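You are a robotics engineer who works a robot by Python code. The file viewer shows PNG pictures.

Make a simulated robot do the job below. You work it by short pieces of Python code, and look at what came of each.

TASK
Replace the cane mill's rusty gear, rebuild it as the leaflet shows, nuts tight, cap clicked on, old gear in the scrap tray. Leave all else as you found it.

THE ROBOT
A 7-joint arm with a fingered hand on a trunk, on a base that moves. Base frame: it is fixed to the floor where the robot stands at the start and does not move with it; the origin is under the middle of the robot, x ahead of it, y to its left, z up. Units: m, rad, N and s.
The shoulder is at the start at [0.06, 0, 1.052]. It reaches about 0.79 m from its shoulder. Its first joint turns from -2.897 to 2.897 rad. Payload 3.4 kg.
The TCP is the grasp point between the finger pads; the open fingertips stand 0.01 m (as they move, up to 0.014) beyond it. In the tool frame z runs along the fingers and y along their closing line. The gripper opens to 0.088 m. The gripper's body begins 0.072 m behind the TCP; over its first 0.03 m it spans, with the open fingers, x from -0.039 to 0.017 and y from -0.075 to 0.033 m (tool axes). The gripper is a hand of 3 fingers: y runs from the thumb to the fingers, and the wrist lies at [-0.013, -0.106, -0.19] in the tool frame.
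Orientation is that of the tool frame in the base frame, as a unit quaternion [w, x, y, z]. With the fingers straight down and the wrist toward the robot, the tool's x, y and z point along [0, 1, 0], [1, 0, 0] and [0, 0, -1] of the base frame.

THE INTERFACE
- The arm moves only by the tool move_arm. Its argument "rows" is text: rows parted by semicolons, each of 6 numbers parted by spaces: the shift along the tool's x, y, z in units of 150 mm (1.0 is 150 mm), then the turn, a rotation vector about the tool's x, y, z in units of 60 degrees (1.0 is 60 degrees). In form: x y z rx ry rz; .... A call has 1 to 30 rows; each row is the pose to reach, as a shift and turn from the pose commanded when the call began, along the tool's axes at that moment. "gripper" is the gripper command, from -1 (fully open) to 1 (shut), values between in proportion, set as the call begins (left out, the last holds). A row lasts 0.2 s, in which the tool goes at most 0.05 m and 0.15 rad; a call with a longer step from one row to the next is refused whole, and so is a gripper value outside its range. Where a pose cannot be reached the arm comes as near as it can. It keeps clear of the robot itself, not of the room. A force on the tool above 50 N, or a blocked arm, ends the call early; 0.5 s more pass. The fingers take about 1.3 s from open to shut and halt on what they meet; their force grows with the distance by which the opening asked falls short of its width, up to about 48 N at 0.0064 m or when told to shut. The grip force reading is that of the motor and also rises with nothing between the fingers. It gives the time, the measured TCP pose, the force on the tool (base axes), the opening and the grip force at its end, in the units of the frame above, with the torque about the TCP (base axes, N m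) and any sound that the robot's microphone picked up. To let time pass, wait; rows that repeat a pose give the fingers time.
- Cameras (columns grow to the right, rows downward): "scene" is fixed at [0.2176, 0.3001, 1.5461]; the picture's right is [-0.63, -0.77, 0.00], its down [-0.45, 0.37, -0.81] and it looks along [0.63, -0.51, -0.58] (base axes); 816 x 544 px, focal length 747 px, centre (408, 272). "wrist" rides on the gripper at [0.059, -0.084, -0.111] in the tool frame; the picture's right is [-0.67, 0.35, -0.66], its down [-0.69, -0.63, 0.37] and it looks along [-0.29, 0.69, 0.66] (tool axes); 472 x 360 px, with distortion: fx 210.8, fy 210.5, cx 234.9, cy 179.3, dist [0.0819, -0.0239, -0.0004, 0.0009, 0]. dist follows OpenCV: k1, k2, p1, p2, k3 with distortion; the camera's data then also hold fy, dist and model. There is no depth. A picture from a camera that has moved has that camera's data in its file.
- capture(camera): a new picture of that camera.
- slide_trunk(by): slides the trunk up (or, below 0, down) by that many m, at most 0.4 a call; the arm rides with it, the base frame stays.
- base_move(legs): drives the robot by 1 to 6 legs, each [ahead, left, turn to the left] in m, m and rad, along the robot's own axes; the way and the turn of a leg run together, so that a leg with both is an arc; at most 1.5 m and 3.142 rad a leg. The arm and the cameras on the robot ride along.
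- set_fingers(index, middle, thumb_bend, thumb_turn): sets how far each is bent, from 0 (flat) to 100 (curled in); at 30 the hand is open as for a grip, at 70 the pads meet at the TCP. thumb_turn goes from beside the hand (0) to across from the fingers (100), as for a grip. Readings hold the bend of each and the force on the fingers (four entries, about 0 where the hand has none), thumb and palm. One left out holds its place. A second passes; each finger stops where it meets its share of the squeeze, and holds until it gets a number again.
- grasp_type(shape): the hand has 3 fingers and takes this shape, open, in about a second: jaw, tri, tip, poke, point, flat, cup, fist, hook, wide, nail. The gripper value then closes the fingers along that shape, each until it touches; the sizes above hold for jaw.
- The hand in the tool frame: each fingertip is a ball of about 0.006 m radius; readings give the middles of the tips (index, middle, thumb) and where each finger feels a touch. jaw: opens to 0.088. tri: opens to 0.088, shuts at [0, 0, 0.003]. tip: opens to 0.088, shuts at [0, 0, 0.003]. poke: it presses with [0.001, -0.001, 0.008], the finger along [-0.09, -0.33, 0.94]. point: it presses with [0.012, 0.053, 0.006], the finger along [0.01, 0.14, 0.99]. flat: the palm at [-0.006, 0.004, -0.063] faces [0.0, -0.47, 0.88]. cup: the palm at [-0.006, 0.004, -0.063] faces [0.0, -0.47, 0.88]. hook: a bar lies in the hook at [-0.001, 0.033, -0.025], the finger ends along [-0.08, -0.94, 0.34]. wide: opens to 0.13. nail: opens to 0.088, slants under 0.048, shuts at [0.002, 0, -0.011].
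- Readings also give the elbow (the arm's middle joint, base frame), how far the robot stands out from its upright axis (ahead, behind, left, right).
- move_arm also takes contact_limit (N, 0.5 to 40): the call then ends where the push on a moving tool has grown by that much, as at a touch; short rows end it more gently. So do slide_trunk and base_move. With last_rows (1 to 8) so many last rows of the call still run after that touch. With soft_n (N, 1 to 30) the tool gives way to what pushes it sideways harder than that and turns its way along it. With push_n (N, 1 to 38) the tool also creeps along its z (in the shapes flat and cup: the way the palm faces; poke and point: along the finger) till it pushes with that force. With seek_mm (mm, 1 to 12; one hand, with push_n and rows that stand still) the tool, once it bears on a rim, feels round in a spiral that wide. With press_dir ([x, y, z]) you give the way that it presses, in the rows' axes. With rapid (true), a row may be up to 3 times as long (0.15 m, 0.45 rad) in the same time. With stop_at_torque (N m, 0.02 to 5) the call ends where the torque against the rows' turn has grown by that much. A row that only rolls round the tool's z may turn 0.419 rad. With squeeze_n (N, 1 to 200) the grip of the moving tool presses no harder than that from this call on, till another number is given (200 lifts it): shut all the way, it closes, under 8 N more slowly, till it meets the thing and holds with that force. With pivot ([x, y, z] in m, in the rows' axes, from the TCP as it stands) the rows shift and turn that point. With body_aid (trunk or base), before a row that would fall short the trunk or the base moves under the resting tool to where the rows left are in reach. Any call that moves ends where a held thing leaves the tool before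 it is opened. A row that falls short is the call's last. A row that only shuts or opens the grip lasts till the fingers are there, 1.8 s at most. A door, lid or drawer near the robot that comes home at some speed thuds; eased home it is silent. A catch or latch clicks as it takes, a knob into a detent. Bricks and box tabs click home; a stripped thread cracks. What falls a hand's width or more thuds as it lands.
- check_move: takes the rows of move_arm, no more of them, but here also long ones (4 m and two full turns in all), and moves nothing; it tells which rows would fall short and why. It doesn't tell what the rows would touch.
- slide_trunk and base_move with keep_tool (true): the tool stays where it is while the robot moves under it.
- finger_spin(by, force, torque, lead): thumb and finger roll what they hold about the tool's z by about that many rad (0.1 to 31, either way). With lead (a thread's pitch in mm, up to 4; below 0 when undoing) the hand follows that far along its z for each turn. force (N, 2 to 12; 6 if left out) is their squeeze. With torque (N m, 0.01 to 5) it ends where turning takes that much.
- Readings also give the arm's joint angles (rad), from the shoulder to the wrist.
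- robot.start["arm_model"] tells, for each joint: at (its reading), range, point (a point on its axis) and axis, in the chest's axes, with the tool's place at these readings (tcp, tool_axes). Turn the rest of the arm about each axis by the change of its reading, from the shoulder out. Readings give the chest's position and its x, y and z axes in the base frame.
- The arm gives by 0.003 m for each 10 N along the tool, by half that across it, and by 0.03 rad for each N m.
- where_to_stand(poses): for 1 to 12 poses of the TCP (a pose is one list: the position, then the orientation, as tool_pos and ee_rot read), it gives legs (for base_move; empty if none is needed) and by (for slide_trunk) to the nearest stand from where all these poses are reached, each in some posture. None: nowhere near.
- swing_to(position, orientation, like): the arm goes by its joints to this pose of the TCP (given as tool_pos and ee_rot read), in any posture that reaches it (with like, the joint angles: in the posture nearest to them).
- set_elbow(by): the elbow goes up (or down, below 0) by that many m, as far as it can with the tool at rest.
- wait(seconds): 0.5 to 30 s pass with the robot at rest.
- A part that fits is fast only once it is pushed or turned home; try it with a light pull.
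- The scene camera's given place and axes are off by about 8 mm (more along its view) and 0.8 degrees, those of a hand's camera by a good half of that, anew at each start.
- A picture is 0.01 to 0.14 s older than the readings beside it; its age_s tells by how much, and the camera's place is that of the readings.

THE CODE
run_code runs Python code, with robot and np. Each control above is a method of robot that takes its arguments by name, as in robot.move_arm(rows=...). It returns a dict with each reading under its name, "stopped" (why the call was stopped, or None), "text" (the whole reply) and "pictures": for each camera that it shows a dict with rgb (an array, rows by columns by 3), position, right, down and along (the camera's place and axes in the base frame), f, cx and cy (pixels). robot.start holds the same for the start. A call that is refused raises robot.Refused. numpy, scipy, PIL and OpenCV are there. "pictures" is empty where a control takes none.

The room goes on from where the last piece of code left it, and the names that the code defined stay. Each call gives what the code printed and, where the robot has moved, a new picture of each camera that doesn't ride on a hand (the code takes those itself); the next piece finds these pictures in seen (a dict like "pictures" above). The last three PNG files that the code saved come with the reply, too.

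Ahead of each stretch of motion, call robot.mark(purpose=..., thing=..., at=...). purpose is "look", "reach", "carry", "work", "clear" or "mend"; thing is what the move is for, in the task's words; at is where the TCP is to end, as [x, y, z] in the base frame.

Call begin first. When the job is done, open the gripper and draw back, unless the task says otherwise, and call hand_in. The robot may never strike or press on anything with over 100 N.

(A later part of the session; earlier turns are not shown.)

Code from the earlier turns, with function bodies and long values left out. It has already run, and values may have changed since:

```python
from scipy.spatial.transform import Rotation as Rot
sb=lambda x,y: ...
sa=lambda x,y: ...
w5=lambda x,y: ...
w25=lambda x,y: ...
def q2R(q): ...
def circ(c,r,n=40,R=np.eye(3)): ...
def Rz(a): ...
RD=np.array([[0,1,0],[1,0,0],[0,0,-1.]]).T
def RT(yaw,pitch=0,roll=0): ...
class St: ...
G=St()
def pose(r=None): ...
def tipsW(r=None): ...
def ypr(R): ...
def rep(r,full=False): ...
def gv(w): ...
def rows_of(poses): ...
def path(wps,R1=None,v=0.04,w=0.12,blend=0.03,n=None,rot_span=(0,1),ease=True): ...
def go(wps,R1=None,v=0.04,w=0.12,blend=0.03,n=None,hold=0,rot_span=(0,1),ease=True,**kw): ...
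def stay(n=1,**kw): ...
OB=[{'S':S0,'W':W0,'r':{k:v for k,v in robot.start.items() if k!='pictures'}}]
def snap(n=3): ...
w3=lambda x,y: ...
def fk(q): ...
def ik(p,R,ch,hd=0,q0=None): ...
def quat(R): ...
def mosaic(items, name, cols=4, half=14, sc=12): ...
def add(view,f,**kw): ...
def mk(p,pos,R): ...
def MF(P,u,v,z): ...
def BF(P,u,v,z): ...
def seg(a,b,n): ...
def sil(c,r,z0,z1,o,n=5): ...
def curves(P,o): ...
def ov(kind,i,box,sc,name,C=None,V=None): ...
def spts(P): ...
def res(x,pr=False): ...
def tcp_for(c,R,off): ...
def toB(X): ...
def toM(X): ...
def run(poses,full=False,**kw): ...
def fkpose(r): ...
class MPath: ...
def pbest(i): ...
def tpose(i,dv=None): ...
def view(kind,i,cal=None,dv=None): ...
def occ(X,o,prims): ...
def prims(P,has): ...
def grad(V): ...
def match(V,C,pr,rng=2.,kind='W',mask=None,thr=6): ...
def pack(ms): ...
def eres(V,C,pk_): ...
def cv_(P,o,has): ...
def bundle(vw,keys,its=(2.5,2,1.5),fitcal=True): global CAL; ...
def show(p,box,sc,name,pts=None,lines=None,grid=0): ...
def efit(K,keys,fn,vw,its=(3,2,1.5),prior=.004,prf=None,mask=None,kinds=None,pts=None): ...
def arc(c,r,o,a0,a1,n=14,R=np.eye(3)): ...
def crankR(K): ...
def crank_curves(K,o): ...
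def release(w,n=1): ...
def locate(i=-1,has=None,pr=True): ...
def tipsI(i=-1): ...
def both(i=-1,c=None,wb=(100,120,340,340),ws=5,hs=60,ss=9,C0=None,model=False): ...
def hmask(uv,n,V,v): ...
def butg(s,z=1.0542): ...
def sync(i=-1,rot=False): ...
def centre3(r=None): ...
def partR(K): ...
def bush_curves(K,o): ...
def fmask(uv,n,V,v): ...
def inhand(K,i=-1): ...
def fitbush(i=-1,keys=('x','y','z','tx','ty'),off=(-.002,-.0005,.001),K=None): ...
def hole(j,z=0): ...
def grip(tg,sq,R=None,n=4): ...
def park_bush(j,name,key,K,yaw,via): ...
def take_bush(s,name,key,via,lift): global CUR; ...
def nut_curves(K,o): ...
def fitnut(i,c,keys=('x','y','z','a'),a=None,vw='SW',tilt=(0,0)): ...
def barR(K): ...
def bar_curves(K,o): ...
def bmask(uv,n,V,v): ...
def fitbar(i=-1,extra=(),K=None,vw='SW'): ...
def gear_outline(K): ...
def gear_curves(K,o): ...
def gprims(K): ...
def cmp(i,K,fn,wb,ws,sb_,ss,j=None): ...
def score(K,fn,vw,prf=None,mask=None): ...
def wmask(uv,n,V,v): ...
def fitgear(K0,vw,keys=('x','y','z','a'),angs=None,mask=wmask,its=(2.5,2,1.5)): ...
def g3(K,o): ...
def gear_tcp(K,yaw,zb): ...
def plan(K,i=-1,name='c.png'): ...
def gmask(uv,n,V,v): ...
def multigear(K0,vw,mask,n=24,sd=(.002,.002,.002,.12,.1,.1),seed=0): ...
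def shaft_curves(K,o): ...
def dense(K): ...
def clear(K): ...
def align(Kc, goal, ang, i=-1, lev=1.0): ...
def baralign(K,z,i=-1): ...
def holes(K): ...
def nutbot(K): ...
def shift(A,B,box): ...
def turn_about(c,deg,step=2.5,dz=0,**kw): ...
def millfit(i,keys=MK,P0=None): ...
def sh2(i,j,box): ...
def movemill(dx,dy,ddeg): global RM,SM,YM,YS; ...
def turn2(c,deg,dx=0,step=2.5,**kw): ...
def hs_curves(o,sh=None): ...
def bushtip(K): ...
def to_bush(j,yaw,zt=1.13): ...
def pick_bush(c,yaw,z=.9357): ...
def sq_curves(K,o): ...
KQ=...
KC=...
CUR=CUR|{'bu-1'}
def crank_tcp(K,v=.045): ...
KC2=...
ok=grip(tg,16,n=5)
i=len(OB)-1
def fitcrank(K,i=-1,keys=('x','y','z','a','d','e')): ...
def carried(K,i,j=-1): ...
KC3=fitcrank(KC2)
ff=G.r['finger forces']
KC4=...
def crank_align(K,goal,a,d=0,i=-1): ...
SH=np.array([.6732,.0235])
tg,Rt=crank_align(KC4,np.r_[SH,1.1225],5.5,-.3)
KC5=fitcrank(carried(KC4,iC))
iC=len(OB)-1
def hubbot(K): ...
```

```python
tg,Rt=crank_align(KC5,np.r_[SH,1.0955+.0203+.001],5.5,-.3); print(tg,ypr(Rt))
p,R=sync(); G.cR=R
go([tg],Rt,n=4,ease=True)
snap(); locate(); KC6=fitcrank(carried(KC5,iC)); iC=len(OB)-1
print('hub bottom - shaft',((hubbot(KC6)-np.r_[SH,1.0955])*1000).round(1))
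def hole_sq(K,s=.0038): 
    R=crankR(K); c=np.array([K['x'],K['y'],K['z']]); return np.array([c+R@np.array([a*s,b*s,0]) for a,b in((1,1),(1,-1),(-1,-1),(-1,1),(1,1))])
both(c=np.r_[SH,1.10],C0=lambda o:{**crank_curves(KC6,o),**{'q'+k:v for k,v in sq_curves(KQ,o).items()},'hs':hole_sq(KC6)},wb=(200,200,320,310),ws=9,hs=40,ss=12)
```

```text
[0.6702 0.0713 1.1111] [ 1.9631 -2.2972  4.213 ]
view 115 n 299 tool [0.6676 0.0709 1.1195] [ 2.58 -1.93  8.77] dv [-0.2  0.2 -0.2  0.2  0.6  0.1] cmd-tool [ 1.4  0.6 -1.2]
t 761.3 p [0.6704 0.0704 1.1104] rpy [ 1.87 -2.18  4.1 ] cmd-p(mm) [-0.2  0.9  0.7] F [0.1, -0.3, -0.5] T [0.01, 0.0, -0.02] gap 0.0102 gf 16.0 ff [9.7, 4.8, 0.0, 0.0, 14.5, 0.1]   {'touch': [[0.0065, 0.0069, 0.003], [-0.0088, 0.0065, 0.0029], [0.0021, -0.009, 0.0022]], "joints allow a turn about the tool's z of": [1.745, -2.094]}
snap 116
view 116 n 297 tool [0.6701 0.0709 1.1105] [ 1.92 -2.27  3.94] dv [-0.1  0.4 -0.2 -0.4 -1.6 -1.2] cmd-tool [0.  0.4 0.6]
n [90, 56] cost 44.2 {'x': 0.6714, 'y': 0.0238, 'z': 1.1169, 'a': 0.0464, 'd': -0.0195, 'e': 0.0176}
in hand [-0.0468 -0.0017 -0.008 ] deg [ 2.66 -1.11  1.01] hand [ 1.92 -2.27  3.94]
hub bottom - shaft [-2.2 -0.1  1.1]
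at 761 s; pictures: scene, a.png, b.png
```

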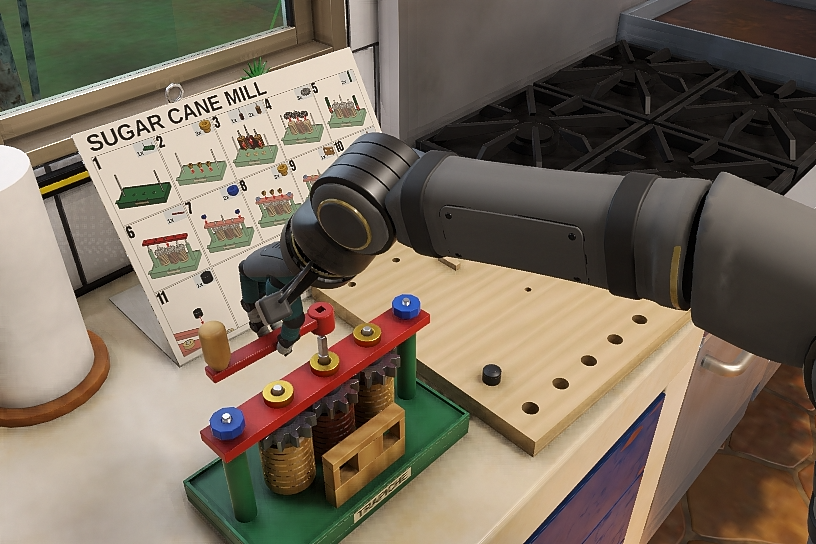

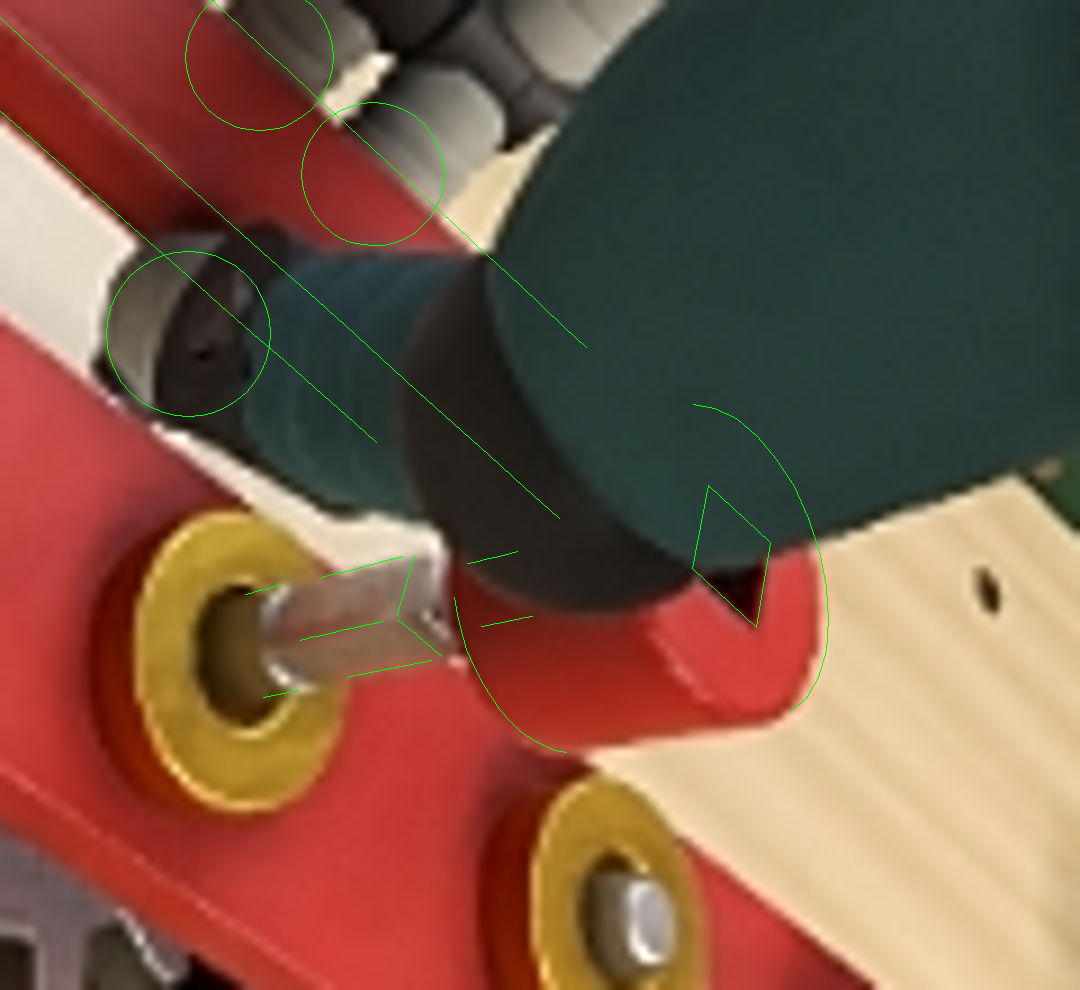

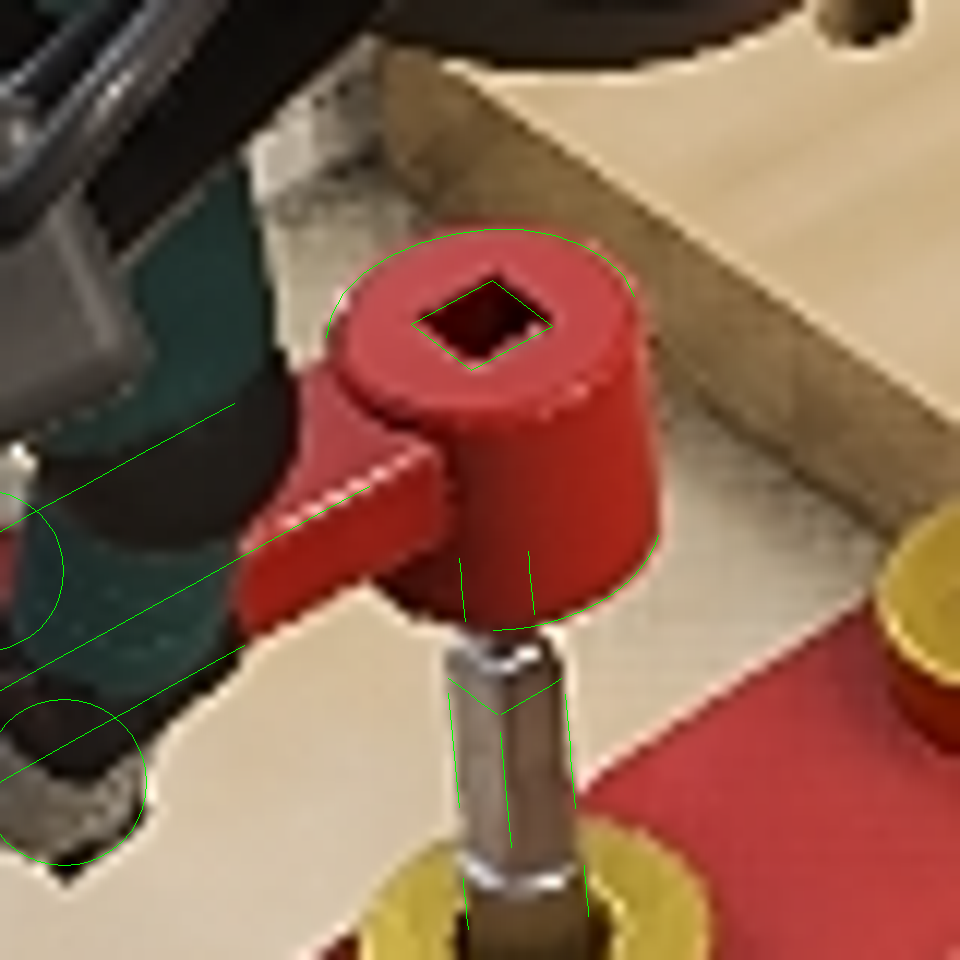

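```python
snap(); locate(); KC6=fitcrank(KC6); iC=len(OB)-1; print(((hubbot(KC6)-np.r_[SH,1.0955])*1000).round(1))
d=np.r_[SH,1.0955]-hubbot(KC6); Q=Rz(1.2); c=hubbot(KC6)
run([(c+Q@(G.cp-c)+[d[0]*.9,d[1],-.0003],Q@G.cR)]*2)
snap(); locate(); KC7=fitcrank(carried(KC6,iC)); iC=len(OB)-1
print('hub bottom - shaft',((hubbot(KC7)-np.r_[SH,1.0955])*1000).round(1))
both(c=np.r_[SH,1.10],C0=lambda o:{**crank_curves(KC7,o),**{'q'+k:v for k,v in sq_curves(KQ,o).items()},'hs':hole_sq(KC7)},wb=(200,200,320,310),ws=9,hs=40,ss=12)
```

```text
snap 117
view 117 n 297 tool [0.6701 0.0709 1.1105] [ 1.92 -2.27  3.94] dv [-0.1  0.4 -0.2 -0.4 -1.6 -1.2] cmd-tool [0.  0.4 0.6]
n [90, 56] cost 43.1 {'x': 0.6714, 'y': 0.0238, 'z': 1.1169, 'a': 0.0463, 'd': -0.0195, 'e': 0.0189}
in hand [-0.0468 -0.0017 -0.0081] deg [ 2.65 -1.12  1.08] hand [ 1.92 -2.27  3.94]
[-2.2 -0.1  1.2]
t 761.8 p [0.6721 0.0705 1.1117] rpy [ 1.93 -2.11  5.07] cmd-p(mm) [-1.   0.9 -0.9] F [0.1, 0.8, 0.0] T [-0.05, 0.0, -0.01] gap 0.0102 gf 15.7 ff [9.4, 4.9, 0.0, 0.1, 14.2, 0.0]   {'touch': [[0.0054, 0.0073, 0.0023], [-0.009, 0.0058, 0.0034], [0.0011, -0.0094, 0.0015]], "joints allow a turn about the tool's z of": [1.745, -1.92]}
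snap 118
view 118 n 297 tool [0.6713 0.0706 1.1111] [ 1.85 -2.24  5.05] dv [-0.6  0.1 -0.4 -0.9 -1.6  0. ] cmd-tool [-0.2  0.8 -0.3]
n [91, 55] cost 38.2 {'x': 0.674, 'y': 0.0234, 'z': 1.1173, 'a': 0.0746, 'd': -0.023, 'e': 0.007}
in hand [-0.047  -0.0013 -0.0077] deg [ 4.27 -1.32  0.4 ] hand [ 1.85 -2.24  5.05]
hub bottom - shaft [ 0.7 -0.6  1.5]
at 762 s; pictures: scene, a.png, b.png
```

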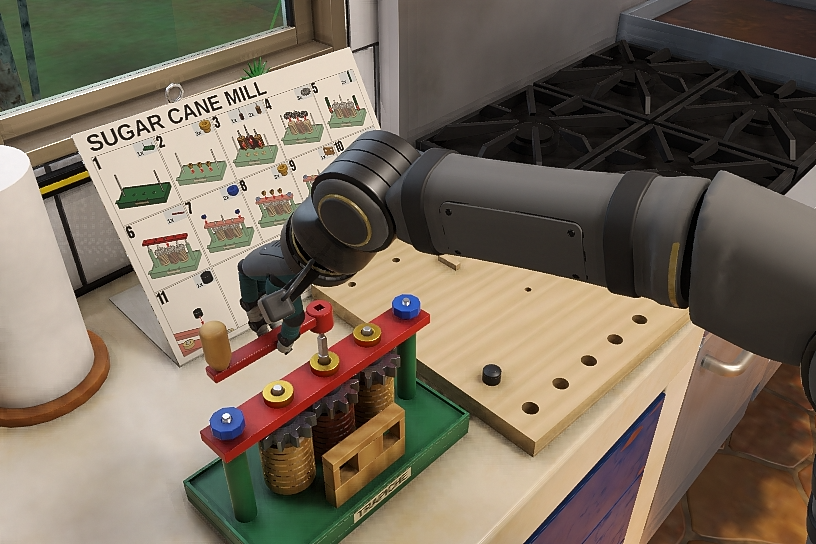

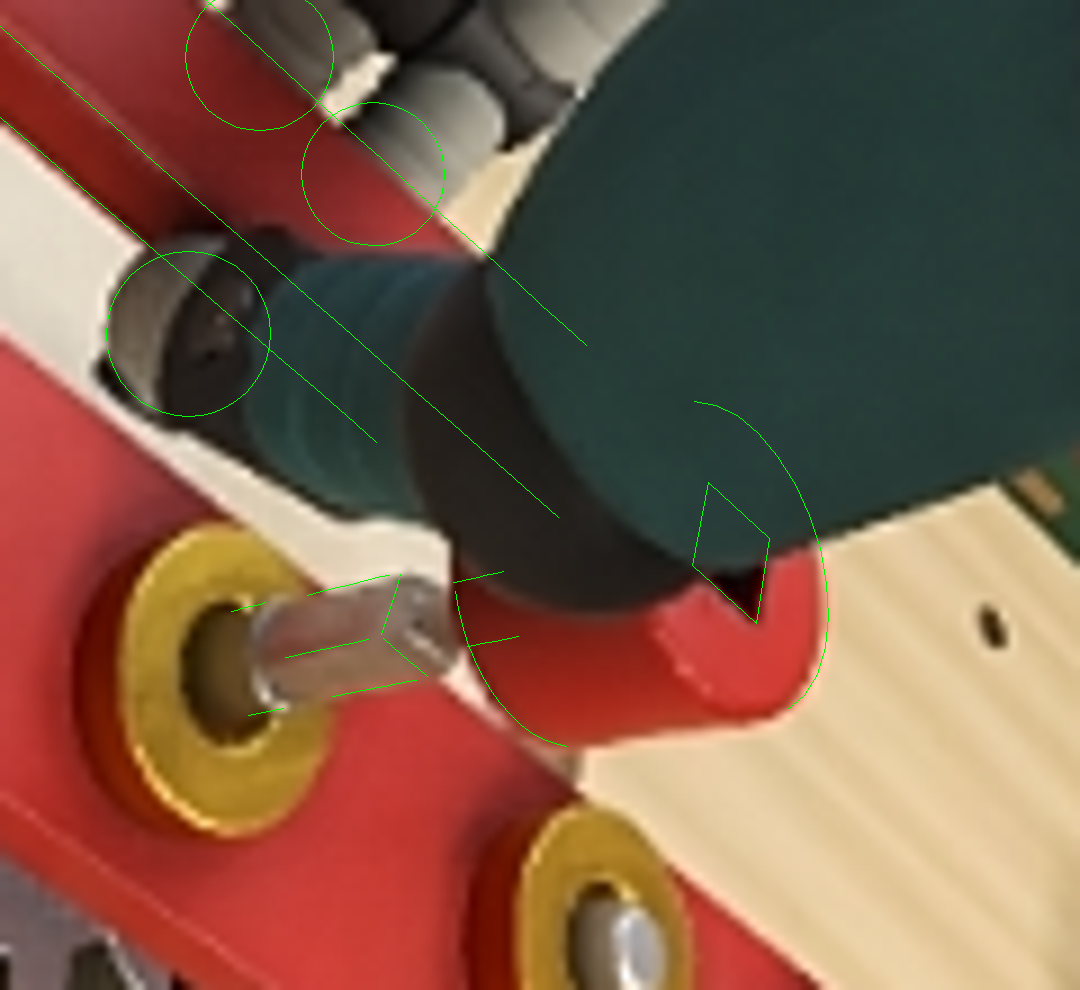

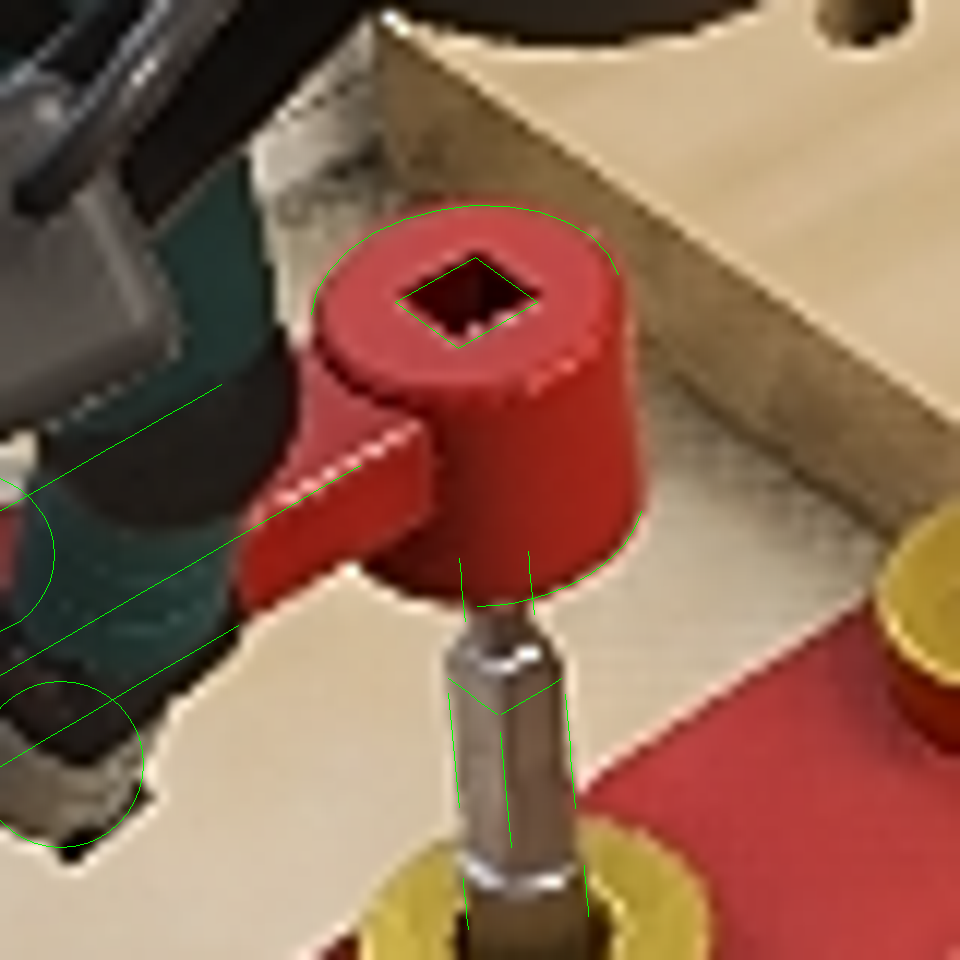

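```python
a=G.cp+[-.0003,.0004,-.001]; b=a-[0,0,.0335]
go([a,b],v=0.0025,blend=.0003,ease=False,contact_limit=2)
snap(); locate(); KC8=fitcrank(carried(KC7,iC)); iC=len(OB)-1
print('hub bottom - shaft',((hubbot(KC8)-np.r_[SH,1.0955])*1000).round(1))
both(c=np.r_[SH+[0,.03],1.08],C0=lambda o:{**crank_curves(KC8,o),'hs':hole_sq(KC8)},wb=(60,40,400,340),ws=3.3,hs=80,ss=6.5)
```

```text
t 765.2 p [0.6707 0.0719 1.0819] rpy [ 1.85 -2.19  5.07] cmd-p(mm) [ 0.1 -0.1  0. ] F [-0.2, 0.7, -0.8] T [-0.03, 0.02, -0.03] gap 0.0102 gf 15.7 ff [8.9, 6.2, 0.0, 0.0, 15.3, 0.0] STOP stopped in row 14: the force on the tool changed by as much as was asked; the commanded pose now lies on the row's line, as far along as the tool got {'touch': [[0.0059, 0.0065, 0.003], [-0.009, 0.0065, 0.0034], [0.0005, -0.0107, 0.0024]], "joints allow a turn about the tool's z of": [1.92, -2.094], 'stopped in row 14': "the force on the tool changed by as much as was asked; the commanded pose now lies on the row's line, as far along as the tool got"}
snap 119
view 119 n 258 tool [0.6705 0.0714 1.0811] [ 1.87 -2.32  5.09] dv [ 0.  -0.2 -0.7  0.3 -1.5  0.4] cmd-tool [0.4 0.4 0.8]
n [88, 57] cost 44.7 {'x': 0.6741, 'y': 0.0246, 'z': 1.0891, 'a': 0.091, 'd': -0.0734, 'e': 0.0138}
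in hand [-0.0467 -0.0003 -0.0096] deg [ 5.21 -4.2   0.79] hand [ 1.87 -2.32  5.09]
hub bottom - shaft [  0.7  -0.4 -26.6]
at 765 s; pictures: scene, a.png, b.png
```

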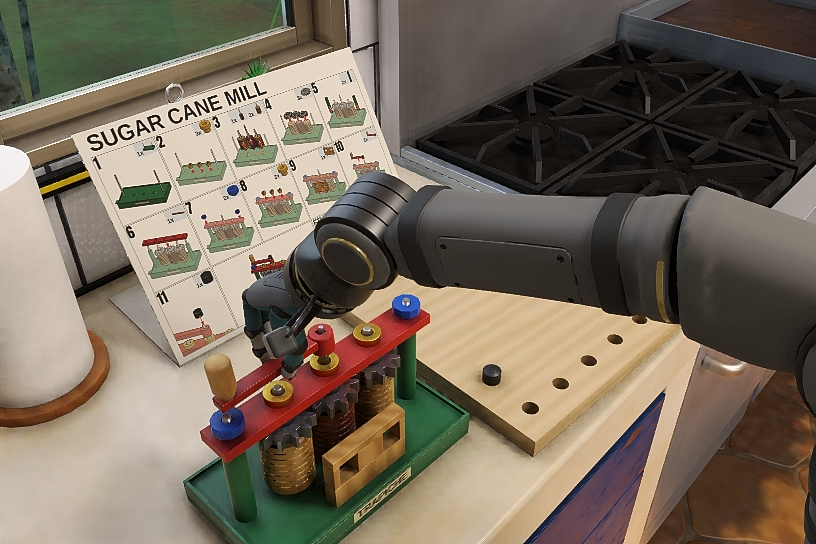

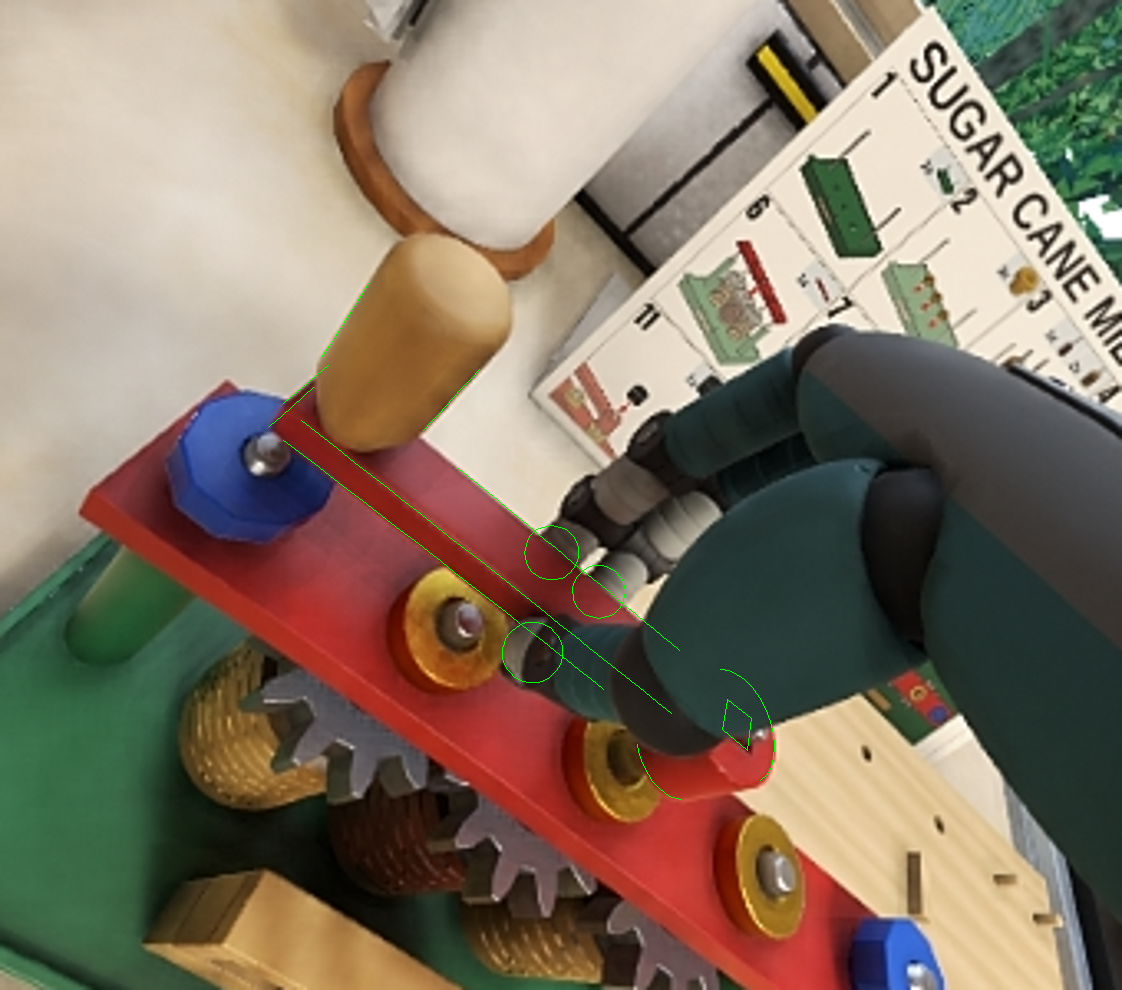

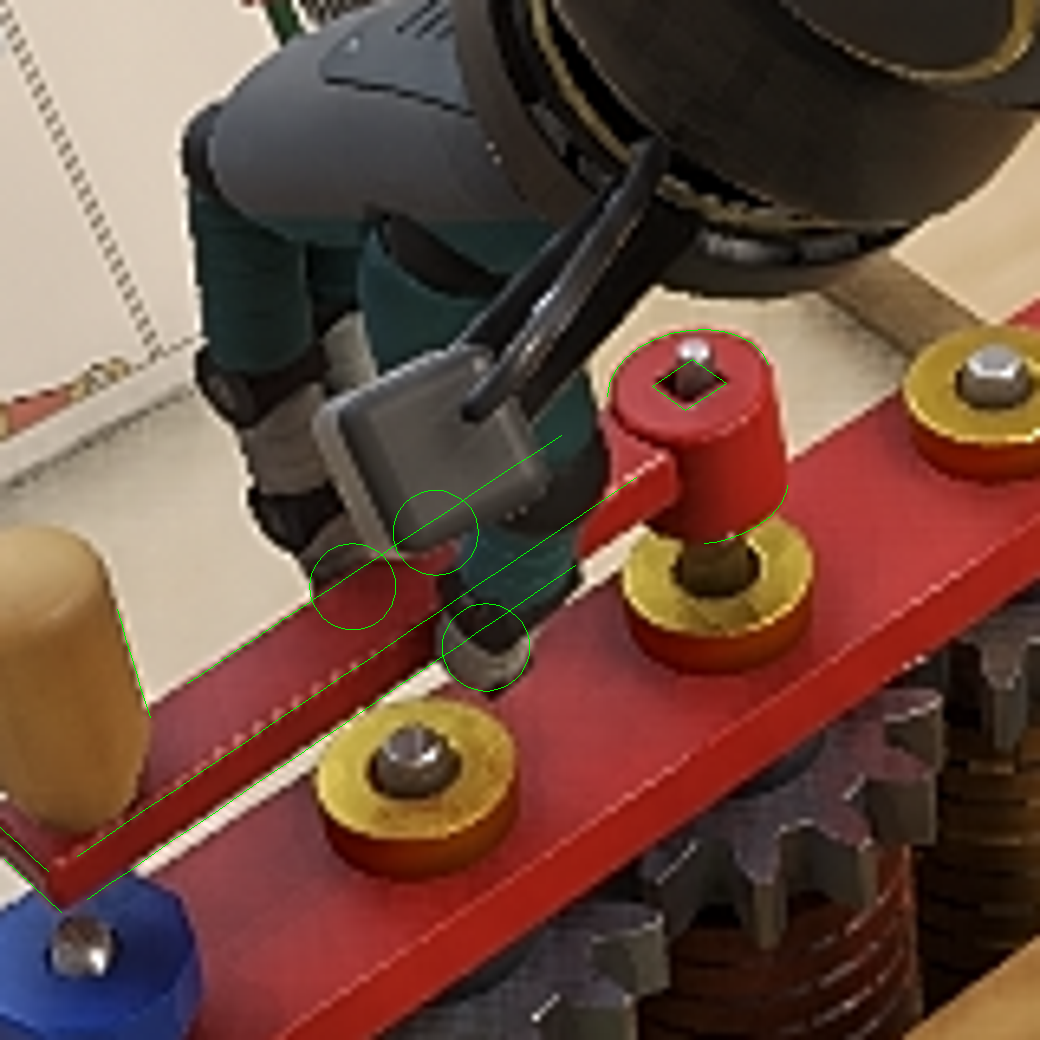

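```python
ax=G.cR[:,1]; ax=np.array([np.cos(np.radians(5)),np.sin(np.radians(5)),0]); piv=G.cp+G.cR@np.array([0,0,.003])
ps=[]
for ang,dz in ((1.3,0),(2.6,0),(3.8,-.0003),(4.5,-.001),(5,-.002),(5.3,-.003)):
    Q=Rot.from_rotvec(ax*np.radians(ang)).as_matrix(); ps.append((piv+Q@(G.cp-piv)+[0,0,dz],Q@G.cR))
run(ps,contact_limit=3)
snap(); locate(); KC9=fitcrank(carried(KC8,iC)); iC=len(OB)-1
both(c=np.r_[SH+[0,.03],1.08],C0=lambda o:{**crank_curves(KC9,o),'hs':hole_sq(KC9)},wb=(60,40,400,340),ws=3.3,hs=80,ss=6.5)
```

```text
t 766.8 p [0.6715 0.0702 1.0775] rpy [ 6.89 -2.08  4.91] cmd-p(mm) [-0.6  1.3  1.4] F [0.4, 1.4, -0.2] T [-0.06, 0.03, 0.0] gap 0.0102 gf 16.7 ff [8.9, 5.7, 0.0, 0.0, 14.3, 0.0]   {'touch': [[0.0033, 0.0056, 0.0036], [-0.0091, 0.0063, 0.0031], [0.0004, -0.0095, 0.002]], "joints allow a turn about the tool's z of": [1.92, -2.269]}
snap 120
view 120 n 236 tool [0.6713 0.0703 1.0776] [ 6.88 -2.19  4.9 ] dv [-0.1 -0.4 -0.3 -0.3 -2.  -0.1] cmd-tool [-0.4  1.2  1.3]
n [92, 57] cost 42.0 {'x': 0.6733, 'y': 0.0225, 'z': 1.0839, 'a': 0.0661, 'd': -0.028, 'e': 0.0061}
in hand [-0.0467 -0.0018 -0.0121] deg [ 3.79 -1.6   0.35] hand [ 6.88 -2.19  4.9 ]
at 767 s; pictures: scene, a.png, b.png
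```

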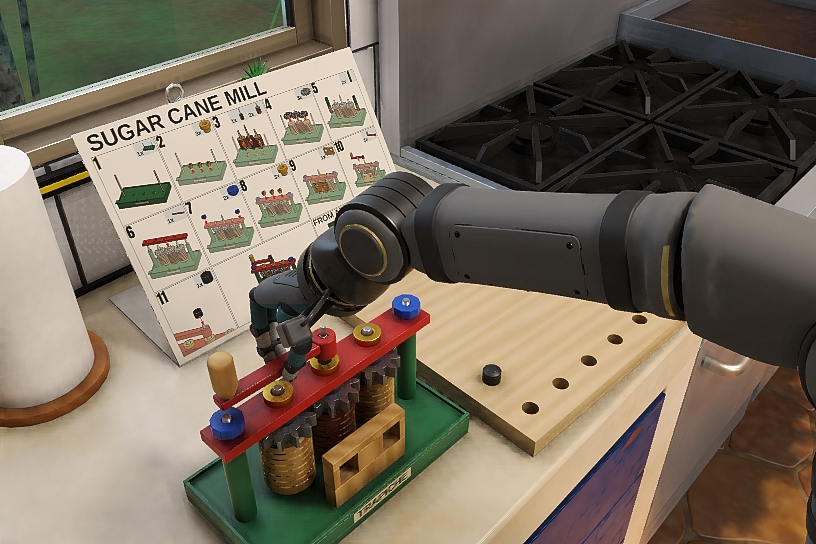

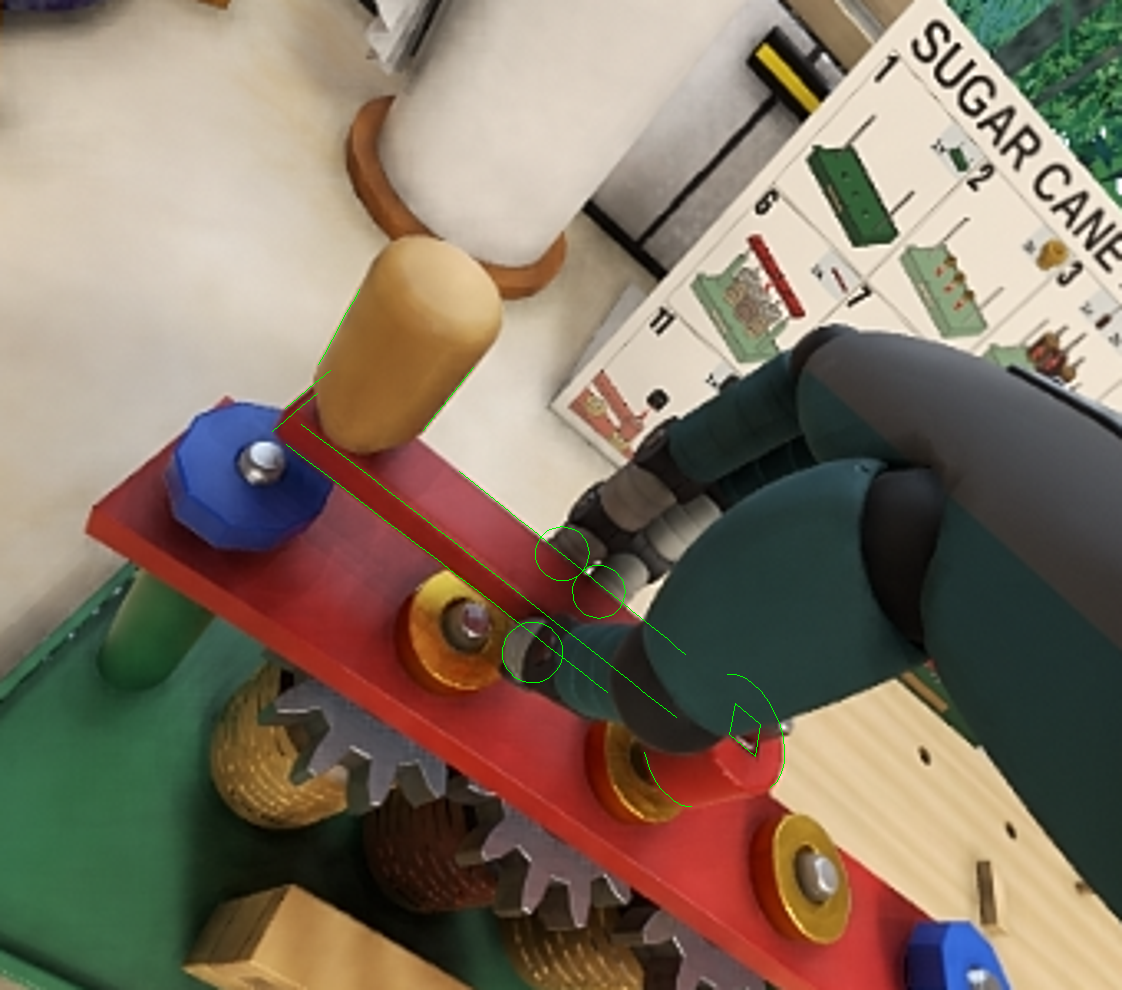

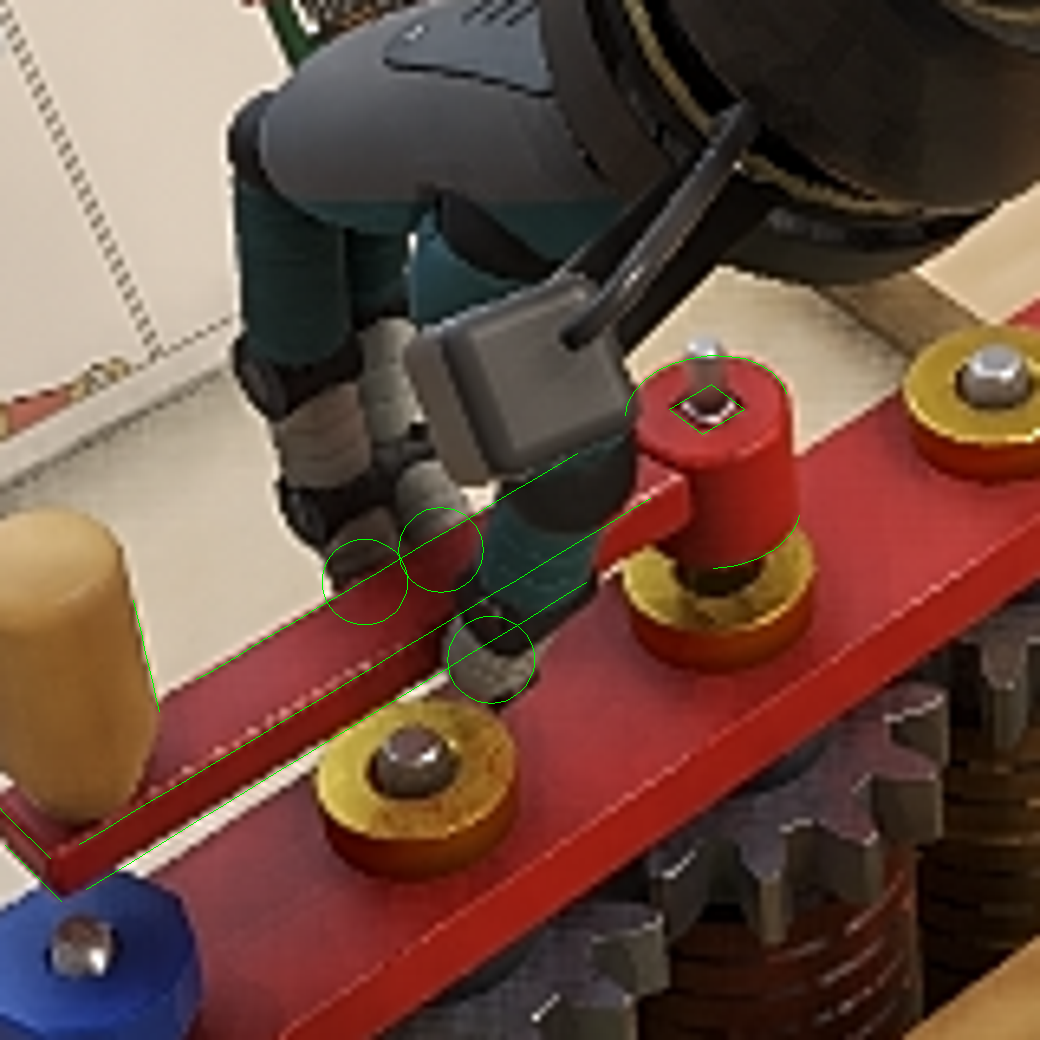

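```python
def cap_curves(K,o):
    R=partR(K); c=np.array([K['x'],K['y'],K['z']]); ax=R[:,2]; C={}
    C['top']=arc(c-ax*K['dz'],K['r'],o,100,260,18,R); C['bot']=arc(c-ax*K['h'],K['r'],o,-80,80,18,R)
    for j,l in enumerate(sil(np.zeros(3),K['r'],-K['h']+.002,-K['dz']-.002,R.T@(o-c),6)): C['sl%d'%j]=l@R.T+c
    return C
KP=dict(x=.641,y=-.180,z=.9405,tx=0,ty=0,r=.0107,h=.0157,dz=.001)
KP=efit(KP,['x','y','r','dz'],cap_curves,[('S',119),('S',120),('W',96),('W',99),('W',102),('W',80),('W',67),('W',77),('W',73)],its=(4,3,2,1.5),kinds='S')
V=view('W',99); ov('W',99,(140,115,195,170),15,'c.png',cap_curves(KP,V['position']))
robot.mark(purpose='clear',thing='crank',at=list(G.cp+[0,0,.06]))
release(0.036); CUR=CUR|{'crank'}
Rc=RT(0); tg=tcp_for([KP['x'],KP['y'],.9365],Rc,[-.002,-.0008,0])
robot.mark(purpose='reach',thing='cap',at=list(tg))
go([np.r_[G.cp[:2]-[0,.003],1.145],np.r_[tg[:2],1.125],tg+[0,0,.033]],Rc,v=0.045,blend=[0.03,0.06],rot_span=(.15,.85),gripper=gv(.038))
snap(); locate(); i=len(OB)-1
KP=efit(KP,['x','y'],cap_curves,[('S',120),('W',i)],its=(3,2,1.5),kinds='S',mask=fmask)
both(C0=lambda o:cap_curves(KP,o),wb=(120,110,340,330),ws=5,hs=70,ss=7)
KC10=efit(KC9,['x','y','z','a','d'],crank_curves,[('S',i)],its=(4,3,2,1.5),prior=dict(x=.0005,y=.0005,a=.05,d=.05),kinds='S'); print(np.degrees([KC10['a'],KC10['d']]))
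```

```text
n [48, 48, 47, 48, 48, 47, 48, 48, 48] cost 102.4 {'x': 0.6411, 'y': -0.1798, 'r': 0.0106, 'dz': 0.0003}
t 768.5 p [0.671  0.0705 1.0771] rpy [ 6.97 -2.17  4.9 ] cmd-p(mm) [-0.1  1.   1.8] F [-0.4, 0.7, 0.2] T [0.03, 0.02, 0.02] gap 0.0348 gf 0.0 ff [0.0, 0.0, 0.0, 0.1, 0.0, 0.0]   {'mean force': [0.25, 0.41, 0.15], "joints allow a turn about the tool's z of": [1.92, -2.269]}
t 772.5 p [ 0.6429 -0.1795  0.9683] rpy [-0.08  0.41 -0.16] cmd-p(mm) [-1.   1.7  1.2] F [0.3, -0.2, 0.0] T [0.03, -0.02, 0.01] gap 0.0371 gf 0.1 ff [0.1, 0.1, 0.0, 0.1, 0.1, 0.0]   {"joints allow a turn about the tool's z of": [0.0, -2.618]}
snap 121
view 121 n 163 tool [ 0.6424 -0.1785  0.968 ] [-0.14  0.37 -0.22] dv [ 0.1  0.4 -0.  -1.1 -0.5  0.3] cmd-tool [-0.4  0.7  1.5]
n [48, 40] cost 13.7 {'x': 0.6416, 'y': -0.1799}
n [127] cost 18.6 {'x': 0.6737, 'y': 0.0235, 'z': 1.0837, 'a': 0.0965, 'd': -0.0574}
[ 5.5302 -3.2874]
at 773 s; pictures: scene, c.png, a.png, b.png
```

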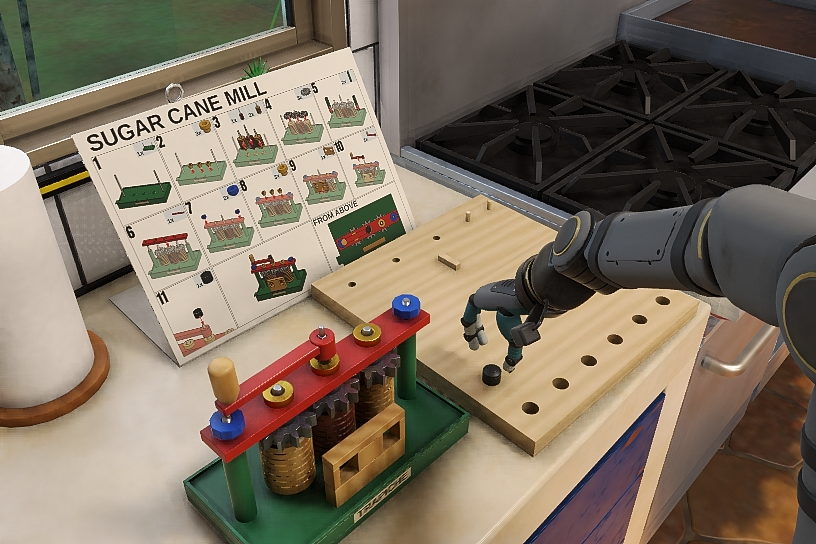

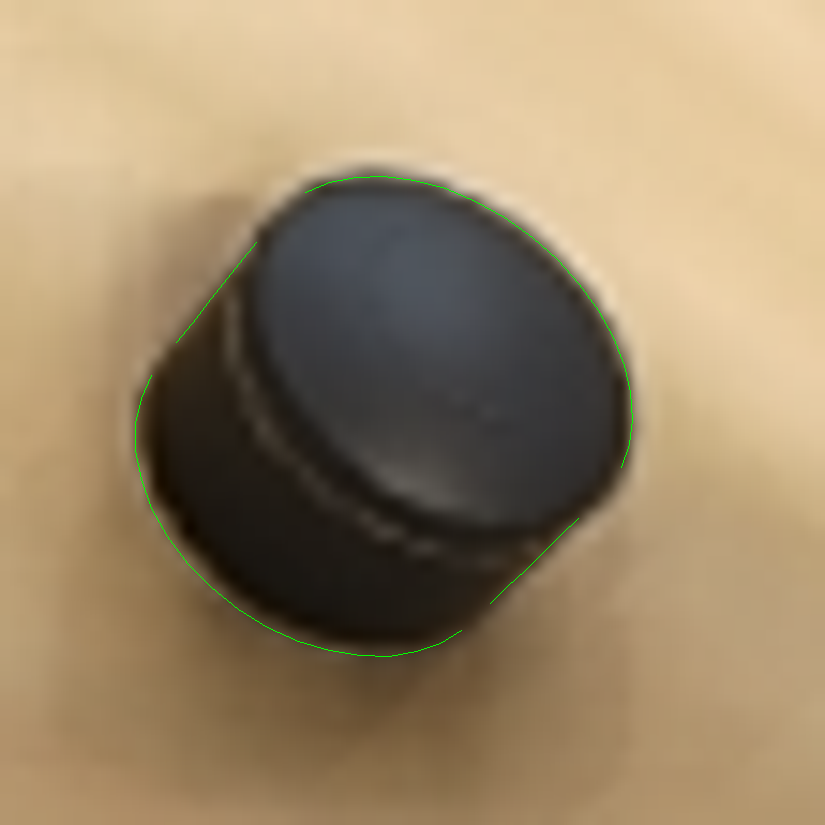

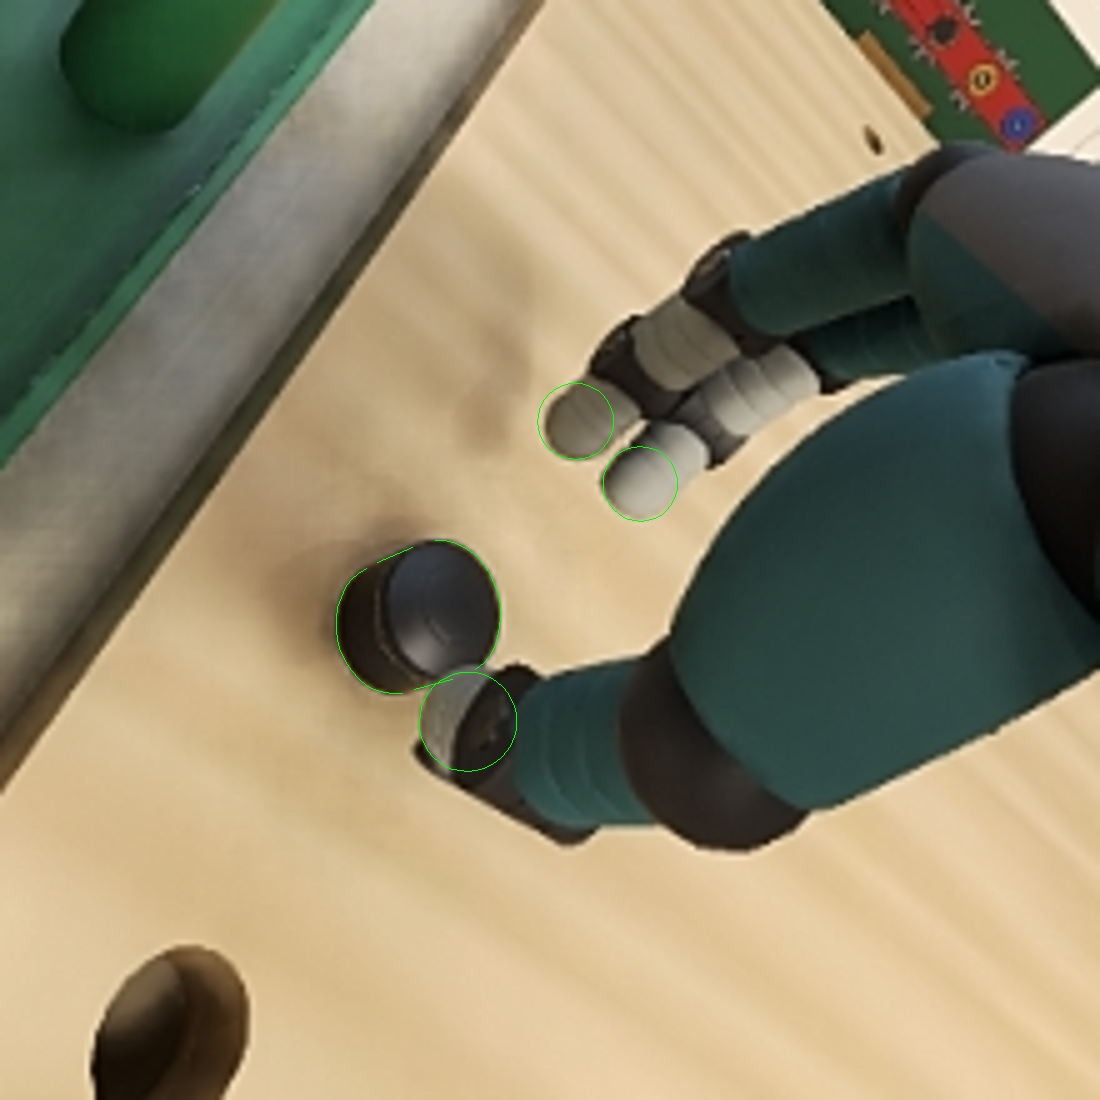

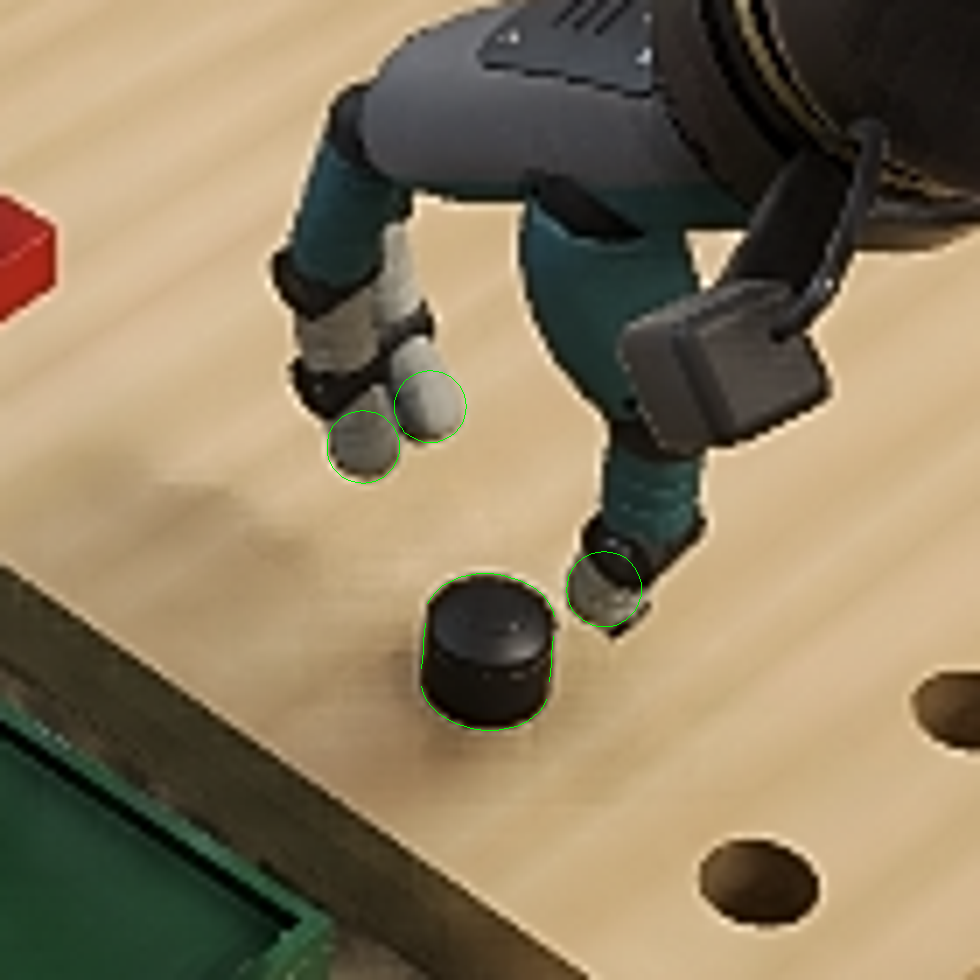

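```python
tg=tcp_for([.6413,-.1799,.9372],Rc,[-.002,-.001,0]); sync()
go([tg+[0,0,.012],tg+[0,0,.0005]],Rc,v=0.009,blend=.004,gripper=gv(0.034))
snap(); sync()
ok=grip(tg,12,n=5); print(ok); snap(); locate()
def fitcap(K,i=-1,keys=('x','y','z','tx','ty')):
    i=i%len(OB); K=efit(K,list(keys),cap_curves,[('S',i),('W',i)],its=(3,2,1.5,1.5),prior=dict(tx=.05,ty=.05,z=.001),kinds='S',mask=fmask); a,b=inhand(K,i); print('in hand',a,b,'bottom',a-b*K['h']); return K
KP1=fitcap(KP,keys=('x','y')); offP=inhand(KP1)[0]
ff=G.r['finger forces']
if ok and min(ff[0],ff[1])>1.2:
    Rm=RT(6); tg=tcp_for(np.r_[SH,1.0955+.0157+.005],Rm,offP)
    robot.mark(purpose='carry',thing='cap',at=[tg[0],tg[1],1.096])
    go([np.r_[G.cp[:2],1.135],np.r_[tg[:2],1.135],tg],Rm,v=0.035,blend=[0.08,0.02],rot_span=(.2,.85))
    snap(); p,R=locate(); c=p+R@offP; KP1=fitcap(dict(KP1,x=c[0],y=c[1],z=c[2]))
both(C0=lambda o:cap_curves(KP1,o),wb=(170,150,300,290),ws=8,hs=40,ss=12)
```

```text
view 121 n 164 tool [ 0.6424 -0.1785  0.968 ] [-0.14  0.37 -0.22] dv [ 0.1  0.4 -0.  -1.1 -0.5  0.3] cmd-tool [-0.4  0.7  1.5]
t 773.9 p [ 0.6425 -0.1772  0.9386] rpy [-0.08  0.41 -0.16] cmd-p(mm) [-0.2 -0.7 -0.9] F [-0.4, -0.8, -0.3] T [-0.03, 0.01, -0.03] gap 0.0342 gf 0.0 ff [0.0, 0.1, 0.1, 0.0, 0.1, 0.0]   {"joints allow a turn about the tool's z of": [0.0, -2.793]}
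snap 122
view 122 n 140 tool [ 0.6418 -0.1775  0.9383] [-0.08  0.35 -0.24] dv [-0.1  0.  -0.1  0.1  0.5  0.1] cmd-tool [ 0.5 -0.4 -0.6]
t 775.5 p [ 0.6422 -0.1801  0.9377] rpy [-0.08  0.41 -0.16] cmd-p(mm) [ 0.1  2.2 -0.5] F [-0.4, 0.7, -0.8] T [0.02, -0.02, -0.01] gap 0.0158 gf 8.7 ff [5.4, 2.9, 0.0, 0.1, 8.2, 0.1]   {'mean force': [0.4, 0.02, 0.26], 'touch': [[0.0036, 0.0091, 0.0038], [-0.0069, 0.0089, 0.0032], [-0.0003, -0.0106, 0.0021]], "joints allow a turn about the tool's z of": [0.0, -2.793]}
True
snap 123
view 123 n 139 tool [ 0.6421 -0.1779  0.9372] [-0.09  0.37 -0.21] dv [ 0.2  1.8 -0.3 -0.   0.2  0.3] cmd-tool [ 0.2 -0.  -0. ]
n [29, 24] cost 11.4 {'x': 0.6426, 'y': -0.1806}
in hand [-0.0027  0.0005 -0.0033] [-0.0016 -0.0064 -1.    ] bottom [-0.0027  0.0006  0.0124]
t 779.1 p [0.6734 0.0261 1.1125] rpy [-0.14  0.33  6.  ] cmd-p(mm) [-1.   0.1  0.4] F [0.8, 0.2, 0.5] T [0.0, 0.01, 0.02] gap 0.0133 gf 12.1 ff [7.3, 5.2, 0.0, 0.0, 11.1, 0.0]   {'touch': [[0.0027, 0.0092, 0.0025], [-0.0075, 0.0075, 0.0028], [0.0003, -0.0115, 0.0023]], "joints allow a turn about the tool's z of": [1.745, -1.92]}
snap 124
view 124 n 241 tool [0.6727 0.0265 1.1117] [-0.09  0.11  6.02] dv [-0.4  0.5 -0.5  0.1 -1.8  0.9] cmd-tool [-0.3 -0.4  1.2]
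n [18, 24] cost 14.0 {'x': 0.6737, 'y': 0.0232, 'z': 1.116, 'tx': 0.0575, 'ty': 0.0794}
in hand [-0.0034  0.0007 -0.0043] [-0.067   0.0709 -0.9952] bottom [-0.0024 -0.0005  0.0113]
at 779 s; pictures: scene, a.png, b.png
```

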